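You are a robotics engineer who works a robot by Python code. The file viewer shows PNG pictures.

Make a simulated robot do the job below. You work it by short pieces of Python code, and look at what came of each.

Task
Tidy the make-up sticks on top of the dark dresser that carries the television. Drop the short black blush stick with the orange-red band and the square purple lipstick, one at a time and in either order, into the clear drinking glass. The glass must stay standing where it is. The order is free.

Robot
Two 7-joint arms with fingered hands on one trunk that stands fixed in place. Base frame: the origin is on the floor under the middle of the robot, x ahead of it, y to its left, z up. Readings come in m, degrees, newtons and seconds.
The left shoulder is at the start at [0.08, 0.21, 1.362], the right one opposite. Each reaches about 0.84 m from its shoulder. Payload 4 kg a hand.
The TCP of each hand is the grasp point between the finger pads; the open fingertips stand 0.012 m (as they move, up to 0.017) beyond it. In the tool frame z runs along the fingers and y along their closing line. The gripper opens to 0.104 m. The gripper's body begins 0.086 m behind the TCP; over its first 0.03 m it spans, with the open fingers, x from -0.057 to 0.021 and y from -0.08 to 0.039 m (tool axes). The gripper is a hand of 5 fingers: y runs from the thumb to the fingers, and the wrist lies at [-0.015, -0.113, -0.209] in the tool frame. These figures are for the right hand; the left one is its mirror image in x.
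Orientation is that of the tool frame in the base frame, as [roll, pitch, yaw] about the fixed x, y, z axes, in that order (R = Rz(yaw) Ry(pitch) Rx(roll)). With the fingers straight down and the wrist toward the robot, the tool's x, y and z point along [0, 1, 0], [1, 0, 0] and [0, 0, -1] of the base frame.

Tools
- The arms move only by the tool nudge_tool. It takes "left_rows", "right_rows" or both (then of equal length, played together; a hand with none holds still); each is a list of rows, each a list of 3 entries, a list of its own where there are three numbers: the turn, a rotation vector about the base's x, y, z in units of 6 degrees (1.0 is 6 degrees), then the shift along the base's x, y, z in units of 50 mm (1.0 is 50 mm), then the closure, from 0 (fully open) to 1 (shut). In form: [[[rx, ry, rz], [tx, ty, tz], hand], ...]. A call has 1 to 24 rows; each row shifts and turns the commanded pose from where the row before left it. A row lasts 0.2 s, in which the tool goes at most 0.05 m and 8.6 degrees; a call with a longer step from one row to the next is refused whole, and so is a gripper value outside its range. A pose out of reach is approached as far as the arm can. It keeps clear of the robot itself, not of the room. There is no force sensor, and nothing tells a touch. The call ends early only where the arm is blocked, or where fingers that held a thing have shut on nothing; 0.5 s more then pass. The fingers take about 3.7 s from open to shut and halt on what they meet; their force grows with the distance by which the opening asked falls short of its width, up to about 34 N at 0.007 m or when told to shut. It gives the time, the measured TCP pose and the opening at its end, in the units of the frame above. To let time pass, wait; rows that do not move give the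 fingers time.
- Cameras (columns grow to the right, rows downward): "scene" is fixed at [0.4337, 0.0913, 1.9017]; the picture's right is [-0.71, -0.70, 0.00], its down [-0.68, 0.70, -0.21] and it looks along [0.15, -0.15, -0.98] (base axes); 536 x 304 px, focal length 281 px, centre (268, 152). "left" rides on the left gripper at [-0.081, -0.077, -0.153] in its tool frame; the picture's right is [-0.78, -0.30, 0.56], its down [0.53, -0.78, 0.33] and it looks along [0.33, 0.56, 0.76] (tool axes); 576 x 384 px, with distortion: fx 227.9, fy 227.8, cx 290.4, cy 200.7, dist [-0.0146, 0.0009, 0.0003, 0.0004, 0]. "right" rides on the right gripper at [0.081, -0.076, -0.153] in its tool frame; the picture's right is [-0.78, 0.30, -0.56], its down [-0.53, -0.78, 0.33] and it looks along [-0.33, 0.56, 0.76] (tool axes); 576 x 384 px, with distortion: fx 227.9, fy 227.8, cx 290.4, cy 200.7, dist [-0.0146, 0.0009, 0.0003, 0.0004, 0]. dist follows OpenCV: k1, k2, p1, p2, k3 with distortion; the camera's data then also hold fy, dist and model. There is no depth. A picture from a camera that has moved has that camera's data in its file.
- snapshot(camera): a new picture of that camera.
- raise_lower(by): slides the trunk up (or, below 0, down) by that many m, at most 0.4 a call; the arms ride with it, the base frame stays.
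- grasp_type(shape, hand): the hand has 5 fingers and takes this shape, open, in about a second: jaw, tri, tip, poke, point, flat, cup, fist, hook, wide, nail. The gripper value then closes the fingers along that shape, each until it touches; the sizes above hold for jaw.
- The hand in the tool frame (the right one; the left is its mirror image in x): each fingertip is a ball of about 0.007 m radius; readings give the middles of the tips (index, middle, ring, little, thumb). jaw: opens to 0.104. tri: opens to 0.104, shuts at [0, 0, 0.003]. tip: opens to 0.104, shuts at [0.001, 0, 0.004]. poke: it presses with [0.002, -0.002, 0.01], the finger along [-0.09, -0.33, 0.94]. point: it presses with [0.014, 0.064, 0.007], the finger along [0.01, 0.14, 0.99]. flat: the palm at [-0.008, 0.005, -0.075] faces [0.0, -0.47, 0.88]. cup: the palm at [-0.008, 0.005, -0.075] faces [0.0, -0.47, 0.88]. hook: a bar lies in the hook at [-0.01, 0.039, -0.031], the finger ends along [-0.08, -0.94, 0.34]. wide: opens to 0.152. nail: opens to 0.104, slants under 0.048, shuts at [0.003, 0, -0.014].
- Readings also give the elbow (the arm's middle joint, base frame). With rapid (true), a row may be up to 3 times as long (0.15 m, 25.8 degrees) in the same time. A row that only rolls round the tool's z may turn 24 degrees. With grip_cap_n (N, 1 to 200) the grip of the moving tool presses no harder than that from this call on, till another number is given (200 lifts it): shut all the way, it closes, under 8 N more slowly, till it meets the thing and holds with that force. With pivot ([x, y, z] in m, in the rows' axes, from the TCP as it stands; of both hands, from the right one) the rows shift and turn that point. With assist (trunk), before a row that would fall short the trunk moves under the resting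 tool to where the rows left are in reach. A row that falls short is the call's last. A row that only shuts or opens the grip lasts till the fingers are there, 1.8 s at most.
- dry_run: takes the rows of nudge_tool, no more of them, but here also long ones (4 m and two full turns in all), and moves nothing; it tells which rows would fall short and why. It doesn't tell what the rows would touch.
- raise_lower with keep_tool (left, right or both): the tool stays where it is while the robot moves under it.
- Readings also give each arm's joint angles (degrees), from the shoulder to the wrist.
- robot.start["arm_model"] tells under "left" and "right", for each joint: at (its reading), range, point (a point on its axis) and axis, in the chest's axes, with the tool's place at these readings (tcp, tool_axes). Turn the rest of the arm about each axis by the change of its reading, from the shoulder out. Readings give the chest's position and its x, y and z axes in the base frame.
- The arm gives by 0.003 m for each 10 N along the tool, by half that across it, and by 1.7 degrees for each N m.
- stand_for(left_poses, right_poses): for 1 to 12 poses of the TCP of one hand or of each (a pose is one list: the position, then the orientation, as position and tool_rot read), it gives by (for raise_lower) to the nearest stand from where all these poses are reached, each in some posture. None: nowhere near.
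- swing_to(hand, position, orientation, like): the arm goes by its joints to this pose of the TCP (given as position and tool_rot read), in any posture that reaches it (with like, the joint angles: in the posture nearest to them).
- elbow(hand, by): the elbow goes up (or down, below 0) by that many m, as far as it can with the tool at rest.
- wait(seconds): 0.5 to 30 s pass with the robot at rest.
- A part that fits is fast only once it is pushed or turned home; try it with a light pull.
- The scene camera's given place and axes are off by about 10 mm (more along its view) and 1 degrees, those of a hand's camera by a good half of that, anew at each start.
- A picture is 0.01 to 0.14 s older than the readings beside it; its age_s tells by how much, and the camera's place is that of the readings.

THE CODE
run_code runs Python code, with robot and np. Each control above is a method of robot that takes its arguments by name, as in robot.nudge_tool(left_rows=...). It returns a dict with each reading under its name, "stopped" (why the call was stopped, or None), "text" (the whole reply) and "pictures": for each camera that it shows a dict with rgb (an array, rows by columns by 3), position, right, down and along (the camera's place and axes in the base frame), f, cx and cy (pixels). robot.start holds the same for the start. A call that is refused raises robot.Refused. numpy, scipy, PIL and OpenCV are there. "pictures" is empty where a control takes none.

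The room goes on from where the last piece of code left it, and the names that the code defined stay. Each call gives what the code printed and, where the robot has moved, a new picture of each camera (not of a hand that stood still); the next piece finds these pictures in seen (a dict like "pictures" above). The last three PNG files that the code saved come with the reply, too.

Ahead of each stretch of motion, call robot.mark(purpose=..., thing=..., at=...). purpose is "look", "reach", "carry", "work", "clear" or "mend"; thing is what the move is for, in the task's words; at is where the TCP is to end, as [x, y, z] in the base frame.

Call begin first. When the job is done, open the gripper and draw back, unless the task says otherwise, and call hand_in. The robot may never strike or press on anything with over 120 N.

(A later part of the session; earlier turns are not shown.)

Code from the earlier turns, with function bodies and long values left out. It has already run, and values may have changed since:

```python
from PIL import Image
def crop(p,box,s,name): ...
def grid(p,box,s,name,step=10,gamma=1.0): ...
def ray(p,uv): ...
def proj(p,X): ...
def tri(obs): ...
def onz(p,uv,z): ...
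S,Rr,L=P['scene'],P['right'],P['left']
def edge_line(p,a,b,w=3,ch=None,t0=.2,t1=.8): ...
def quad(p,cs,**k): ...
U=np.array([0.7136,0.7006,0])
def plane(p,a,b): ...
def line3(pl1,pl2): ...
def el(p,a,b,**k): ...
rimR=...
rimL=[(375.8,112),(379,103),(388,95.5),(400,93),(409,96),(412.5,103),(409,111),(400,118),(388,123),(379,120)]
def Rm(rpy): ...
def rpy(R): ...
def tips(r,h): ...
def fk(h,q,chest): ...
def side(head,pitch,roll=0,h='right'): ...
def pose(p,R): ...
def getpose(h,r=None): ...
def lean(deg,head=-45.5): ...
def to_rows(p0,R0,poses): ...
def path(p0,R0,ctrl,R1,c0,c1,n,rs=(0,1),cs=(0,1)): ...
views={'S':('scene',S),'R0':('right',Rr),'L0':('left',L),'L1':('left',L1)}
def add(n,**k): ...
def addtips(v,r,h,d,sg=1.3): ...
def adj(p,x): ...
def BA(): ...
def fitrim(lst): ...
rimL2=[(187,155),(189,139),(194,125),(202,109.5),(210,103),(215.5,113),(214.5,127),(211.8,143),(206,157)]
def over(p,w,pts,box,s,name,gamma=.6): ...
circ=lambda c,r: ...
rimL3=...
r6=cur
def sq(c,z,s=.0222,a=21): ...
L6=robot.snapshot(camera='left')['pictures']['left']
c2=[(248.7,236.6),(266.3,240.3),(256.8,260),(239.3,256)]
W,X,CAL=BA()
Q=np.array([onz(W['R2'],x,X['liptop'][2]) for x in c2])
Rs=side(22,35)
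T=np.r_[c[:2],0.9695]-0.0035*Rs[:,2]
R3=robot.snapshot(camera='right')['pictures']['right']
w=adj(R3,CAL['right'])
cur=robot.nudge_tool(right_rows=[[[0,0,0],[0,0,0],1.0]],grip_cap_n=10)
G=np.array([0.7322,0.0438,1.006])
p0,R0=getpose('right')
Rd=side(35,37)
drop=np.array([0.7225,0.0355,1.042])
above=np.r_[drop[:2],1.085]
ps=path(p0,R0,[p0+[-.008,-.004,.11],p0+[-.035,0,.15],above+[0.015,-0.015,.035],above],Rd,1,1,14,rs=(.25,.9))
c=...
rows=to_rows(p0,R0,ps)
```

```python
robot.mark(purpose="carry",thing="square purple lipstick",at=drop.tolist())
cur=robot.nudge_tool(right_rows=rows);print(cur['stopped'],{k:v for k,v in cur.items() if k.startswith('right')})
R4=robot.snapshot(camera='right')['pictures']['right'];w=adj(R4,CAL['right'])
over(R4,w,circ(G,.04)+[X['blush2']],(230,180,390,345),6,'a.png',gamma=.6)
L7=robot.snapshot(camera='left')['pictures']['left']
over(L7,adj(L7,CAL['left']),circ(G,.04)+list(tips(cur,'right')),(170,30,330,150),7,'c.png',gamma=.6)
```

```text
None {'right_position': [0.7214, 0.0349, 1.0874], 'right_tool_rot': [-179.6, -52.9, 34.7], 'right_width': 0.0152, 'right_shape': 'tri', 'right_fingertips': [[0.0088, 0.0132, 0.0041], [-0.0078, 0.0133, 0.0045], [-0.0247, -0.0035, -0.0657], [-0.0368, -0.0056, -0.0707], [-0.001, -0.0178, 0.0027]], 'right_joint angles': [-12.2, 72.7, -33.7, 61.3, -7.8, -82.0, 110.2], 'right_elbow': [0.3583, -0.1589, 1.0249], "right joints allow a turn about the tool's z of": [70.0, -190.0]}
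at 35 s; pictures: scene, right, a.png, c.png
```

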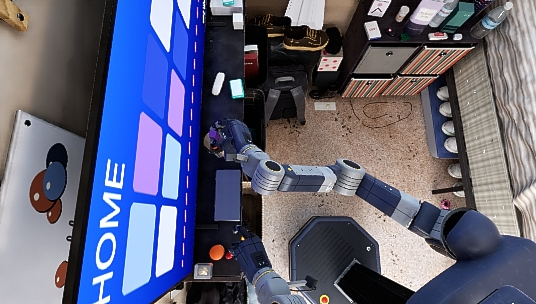

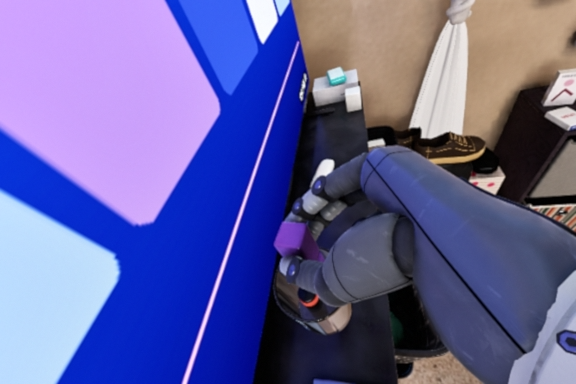

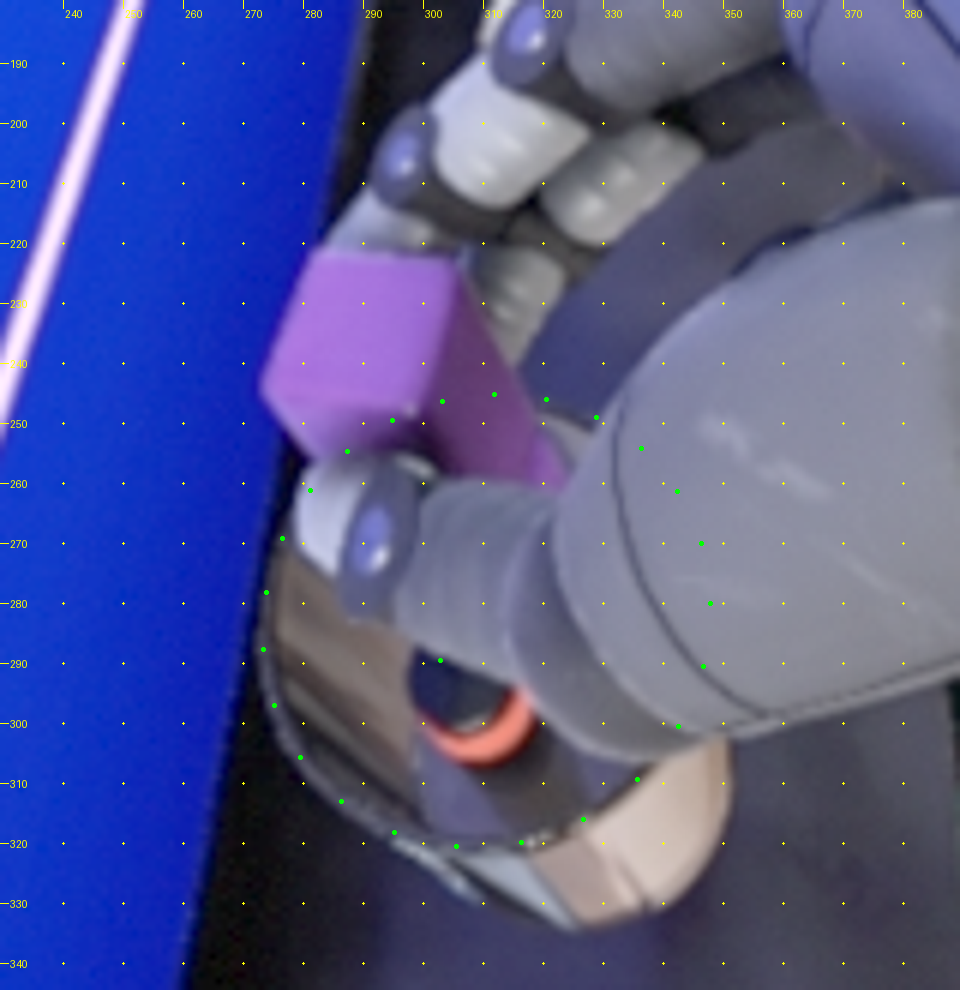

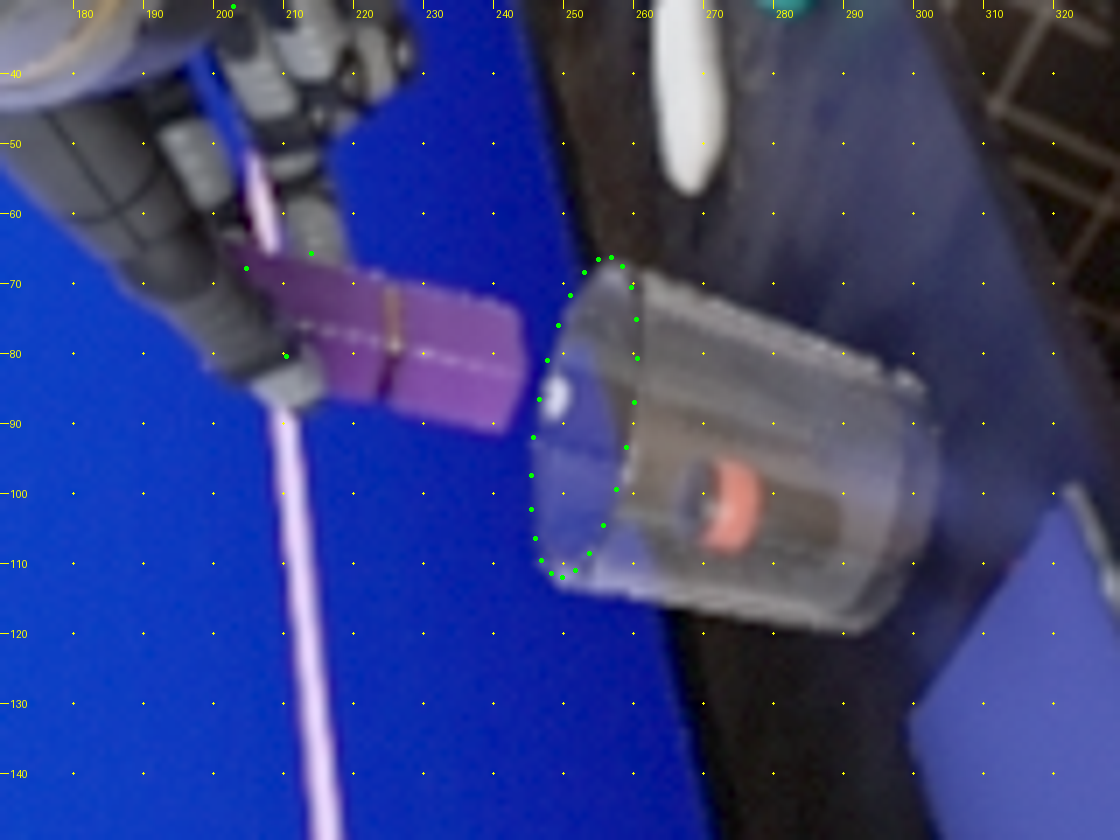

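```python
wl=adj(L7,CAL['left']);p0,R0=getpose('right')
def ontooly(w,uv,y):
    o,d=ray(w,uv);n=R0[:,1];return o+d*((p0-o)@n+y)/(d@n)
for y in (0,0.015,0.03):print('knuckle',ontooly(wl,(228.5,38),y)-p0)
lb=ontooly(wl,(242.5,82),-.002);print('lip bottom',lb,lb-p0)
b=tri([(w,(305,292)),(wl,(268,101.3)),(W['L4'],(315,250.5))]);print(b)
print(np.linalg.norm((lb-b[0])[:2]),np.linalg.norm((lb-G)[:2]))
grid(seen['scene'],(190,110,270,175),12,'a.png',gamma=.7)
```

```text
knuckle [-0.0551 -0.0386 -0.0156]
knuckle [-0.0376 -0.0446 -0.0193]
knuckle [-0.0202 -0.0506 -0.0231]
lip bottom [0.7213 0.0376 1.0292] [-0.0001  0.0027 -0.0582]
(array([0.7418, 0.0545, 0.9683]), [array([-0.6, -0.7]), array([-0.1, -0.5]), array([1. , 1.1])])
0.026589326735667974 0.01252344790880562
at 35 s; pictures: a.png
```

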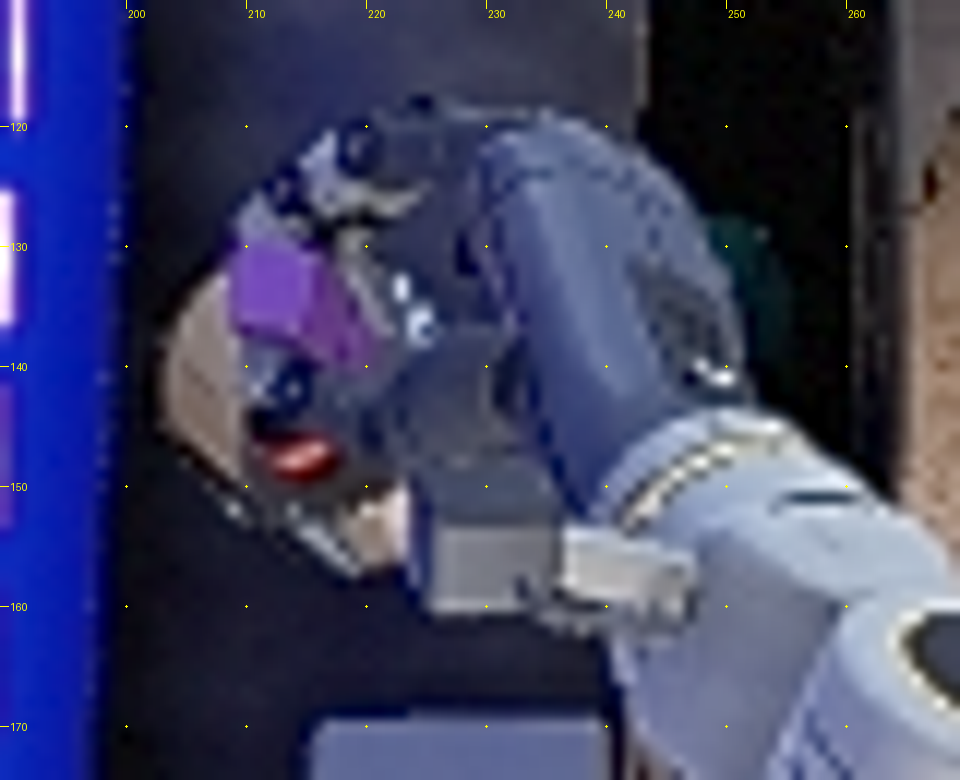

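```python
drop=np.array([0.7212,0.0332,1.033])
robot.mark(purpose="carry",thing="square purple lipstick",at=drop.tolist())
cur=robot.nudge_tool(right_rows=to_rows(p0,R0,path(p0,R0,[drop],R0,1,1,5)));print(cur['stopped'],cur['right_position'],cur['right_width'])
L8=robot.snapshot(camera='left')['pictures']['left']
over(L8,adj(L8,CAL['left']),circ(G,.04),(190,20,330,140),7,'c.png',gamma=.6)
```

```text
None [0.722, 0.0339, 1.0323] 0.0152
at 36 s; pictures: scene, right, c.png
```

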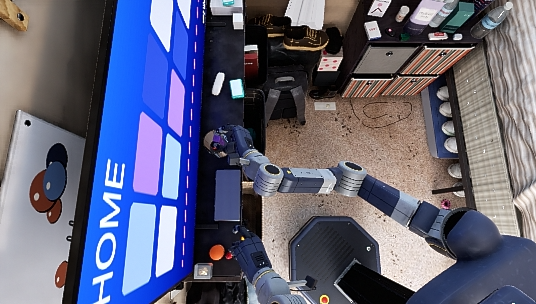

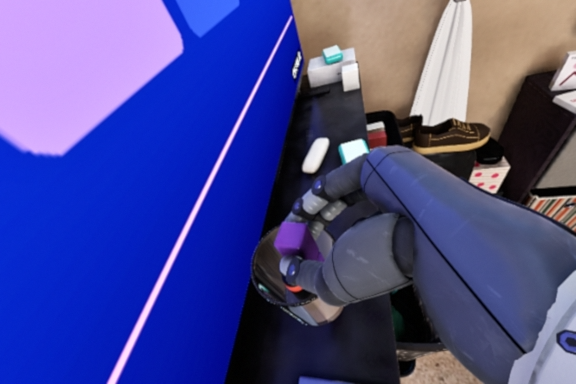

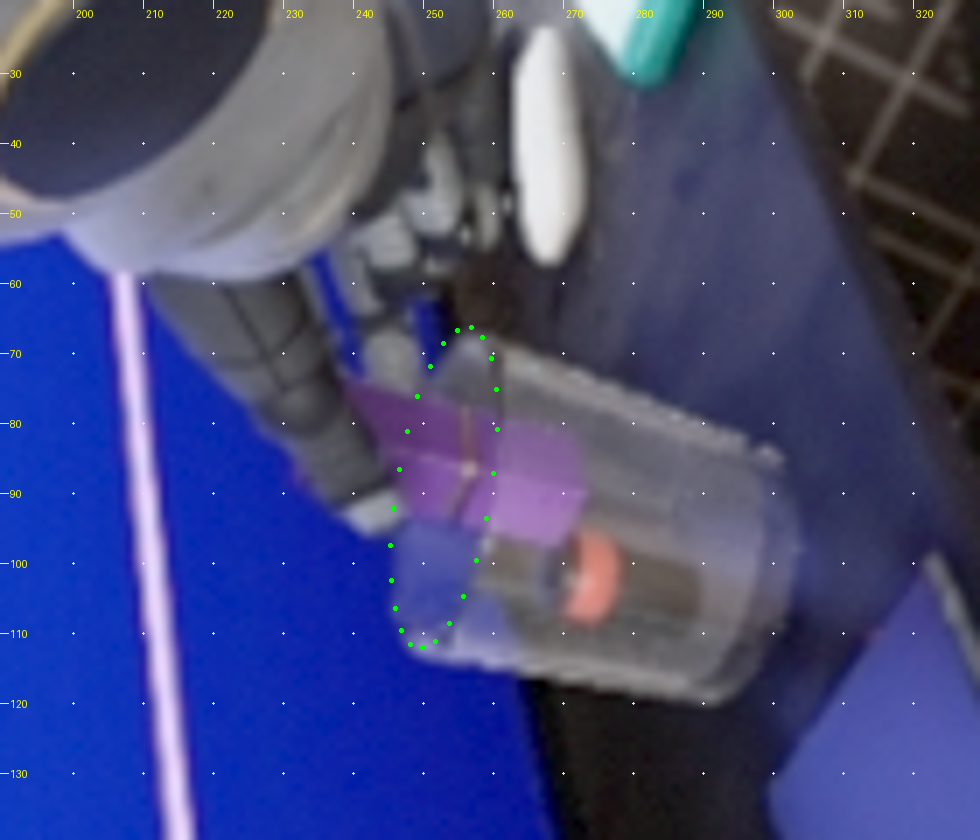

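```python
robot.mark(purpose="clear",thing="square purple lipstick",at=drop.tolist())
cur=robot.nudge_tool(right_rows=[[[0,0,0],[0,0,0],0.66]]);print(cur['stopped'],cur['right_position'],cur['right_width'])
L9=robot.snapshot(camera='left')['pictures']['left']
over(L9,adj(L9,CAL['left']),circ(G,.04),(190,20,330,140),7,'c.png',gamma=.6)
```

```text
None [0.7216, 0.0344, 1.0322] 0.0353
at 38 s; pictures: scene, right, c.png
```

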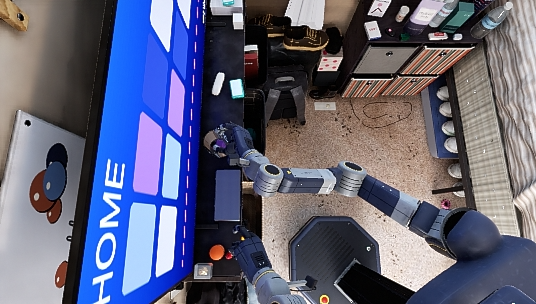

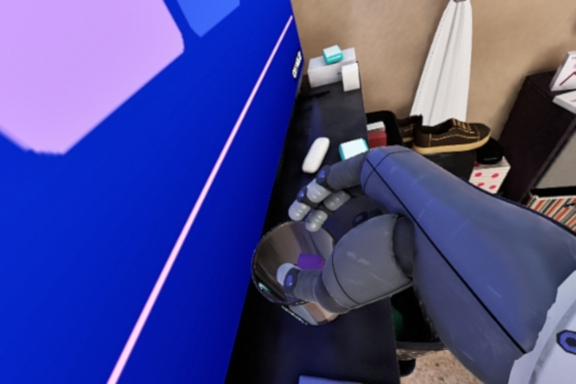

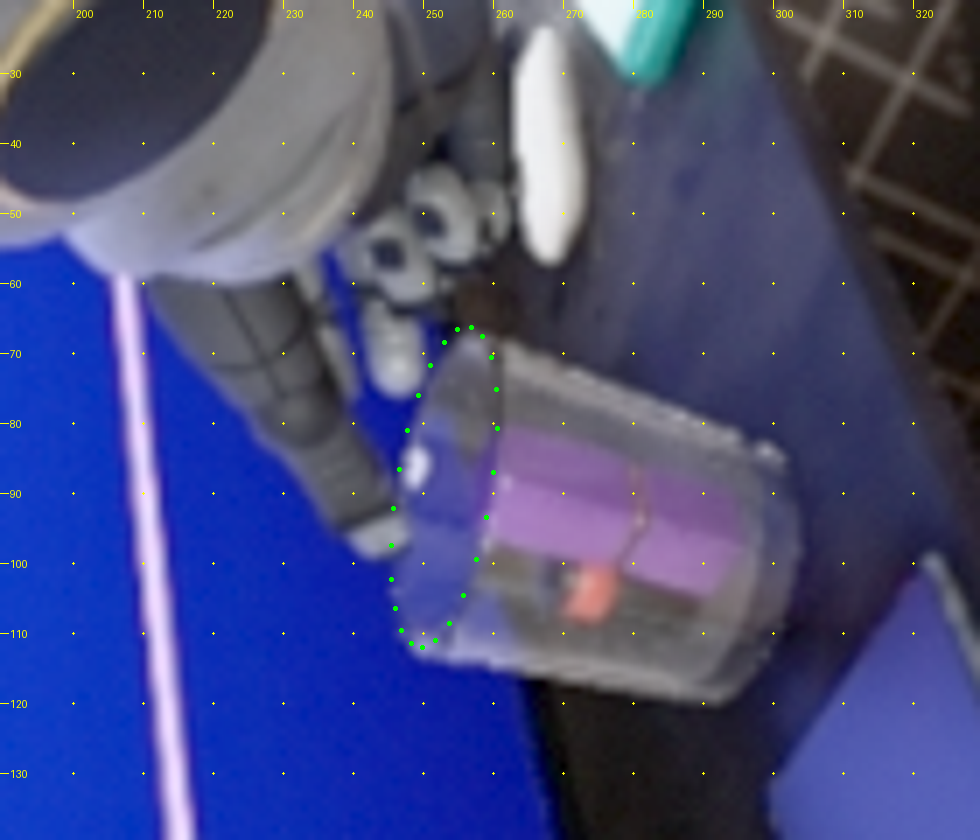

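```python
p0,R0=getpose('right');end=np.array([0.64,-0.10,1.11])
rows=to_rows(p0,R0,path(p0,R0,[p0+[-.015,-.012,.06],end],side(28,33),.66,0,12,rs=(.2,1),cs=(.15,.95)))
d=robot.dry_run(right_rows=rows);print(d['text'])
if d['text'].startswith('every'):
    robot.mark(purpose="clear",thing="square purple lipstick",at=end.tolist())
    cur=robot.nudge_tool(right_rows=rows);print(cur['stopped'],cur['right_position'],cur['right_width'])
Sf=robot.snapshot(camera='scene')['pictures']['scene']
Image.fromarray(np.hstack([S['rgb'][:,185:275],Sf['rgb'][:,185:275]])).resize((720,1216),Image.BICUBIC).save('a.png')
Lf=robot.snapshot(camera='left')['pictures']['left']
over(Lf,adj(Lf,CAL['left']),circ(G,.04),(190,20,330,140),7,'c.png',gamma=.6)
```

```text
every row is in reach
right fingertips at the last pose, as now bent (base frame): [[0.659, -0.119, 1.115], [0.65, -0.123, 1.1], [0.582, -0.123, 1.12], [0.572, -0.128, 1.113], [0.63, -0.076, 1.108]]
None [0.6402, -0.1026, 1.1094] 0.1014
at 41 s; pictures: scene, right, a.png, c.png
```

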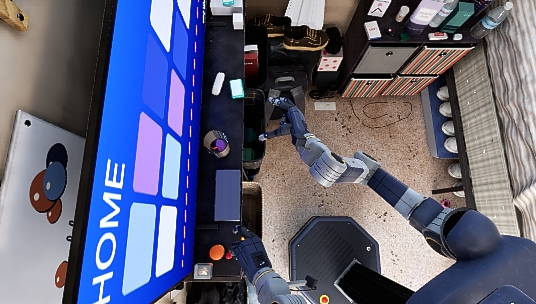

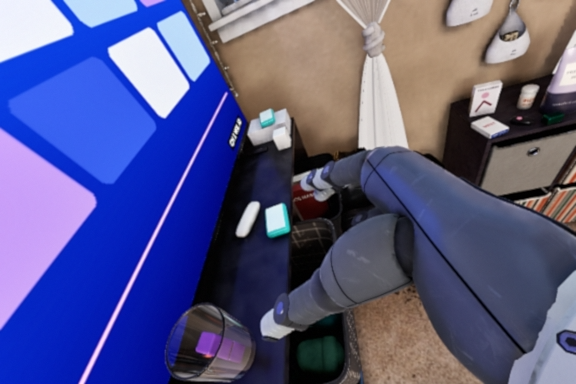

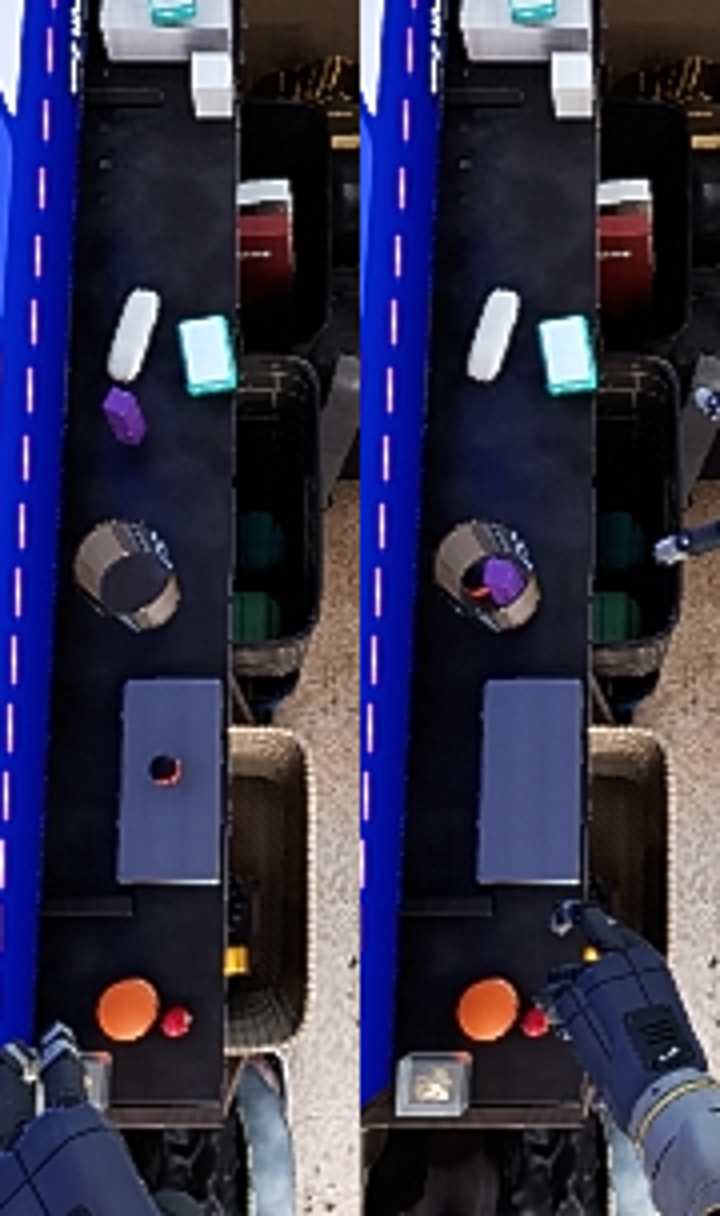

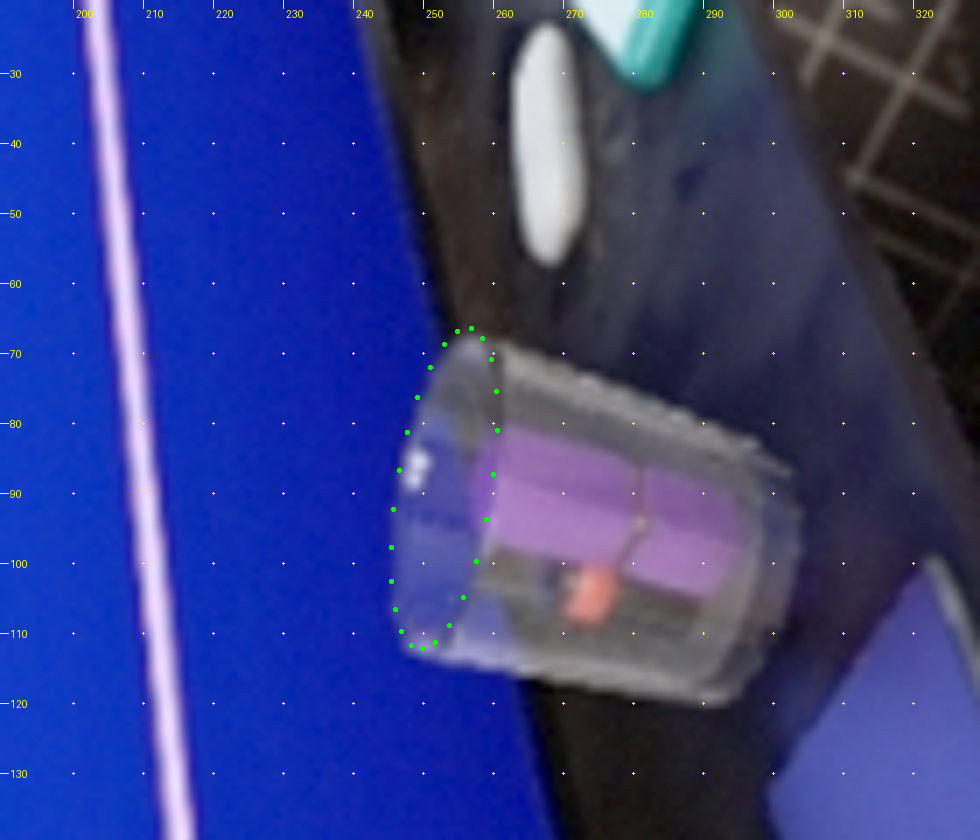

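Request:
hand_in()

```text
Handed in.
```

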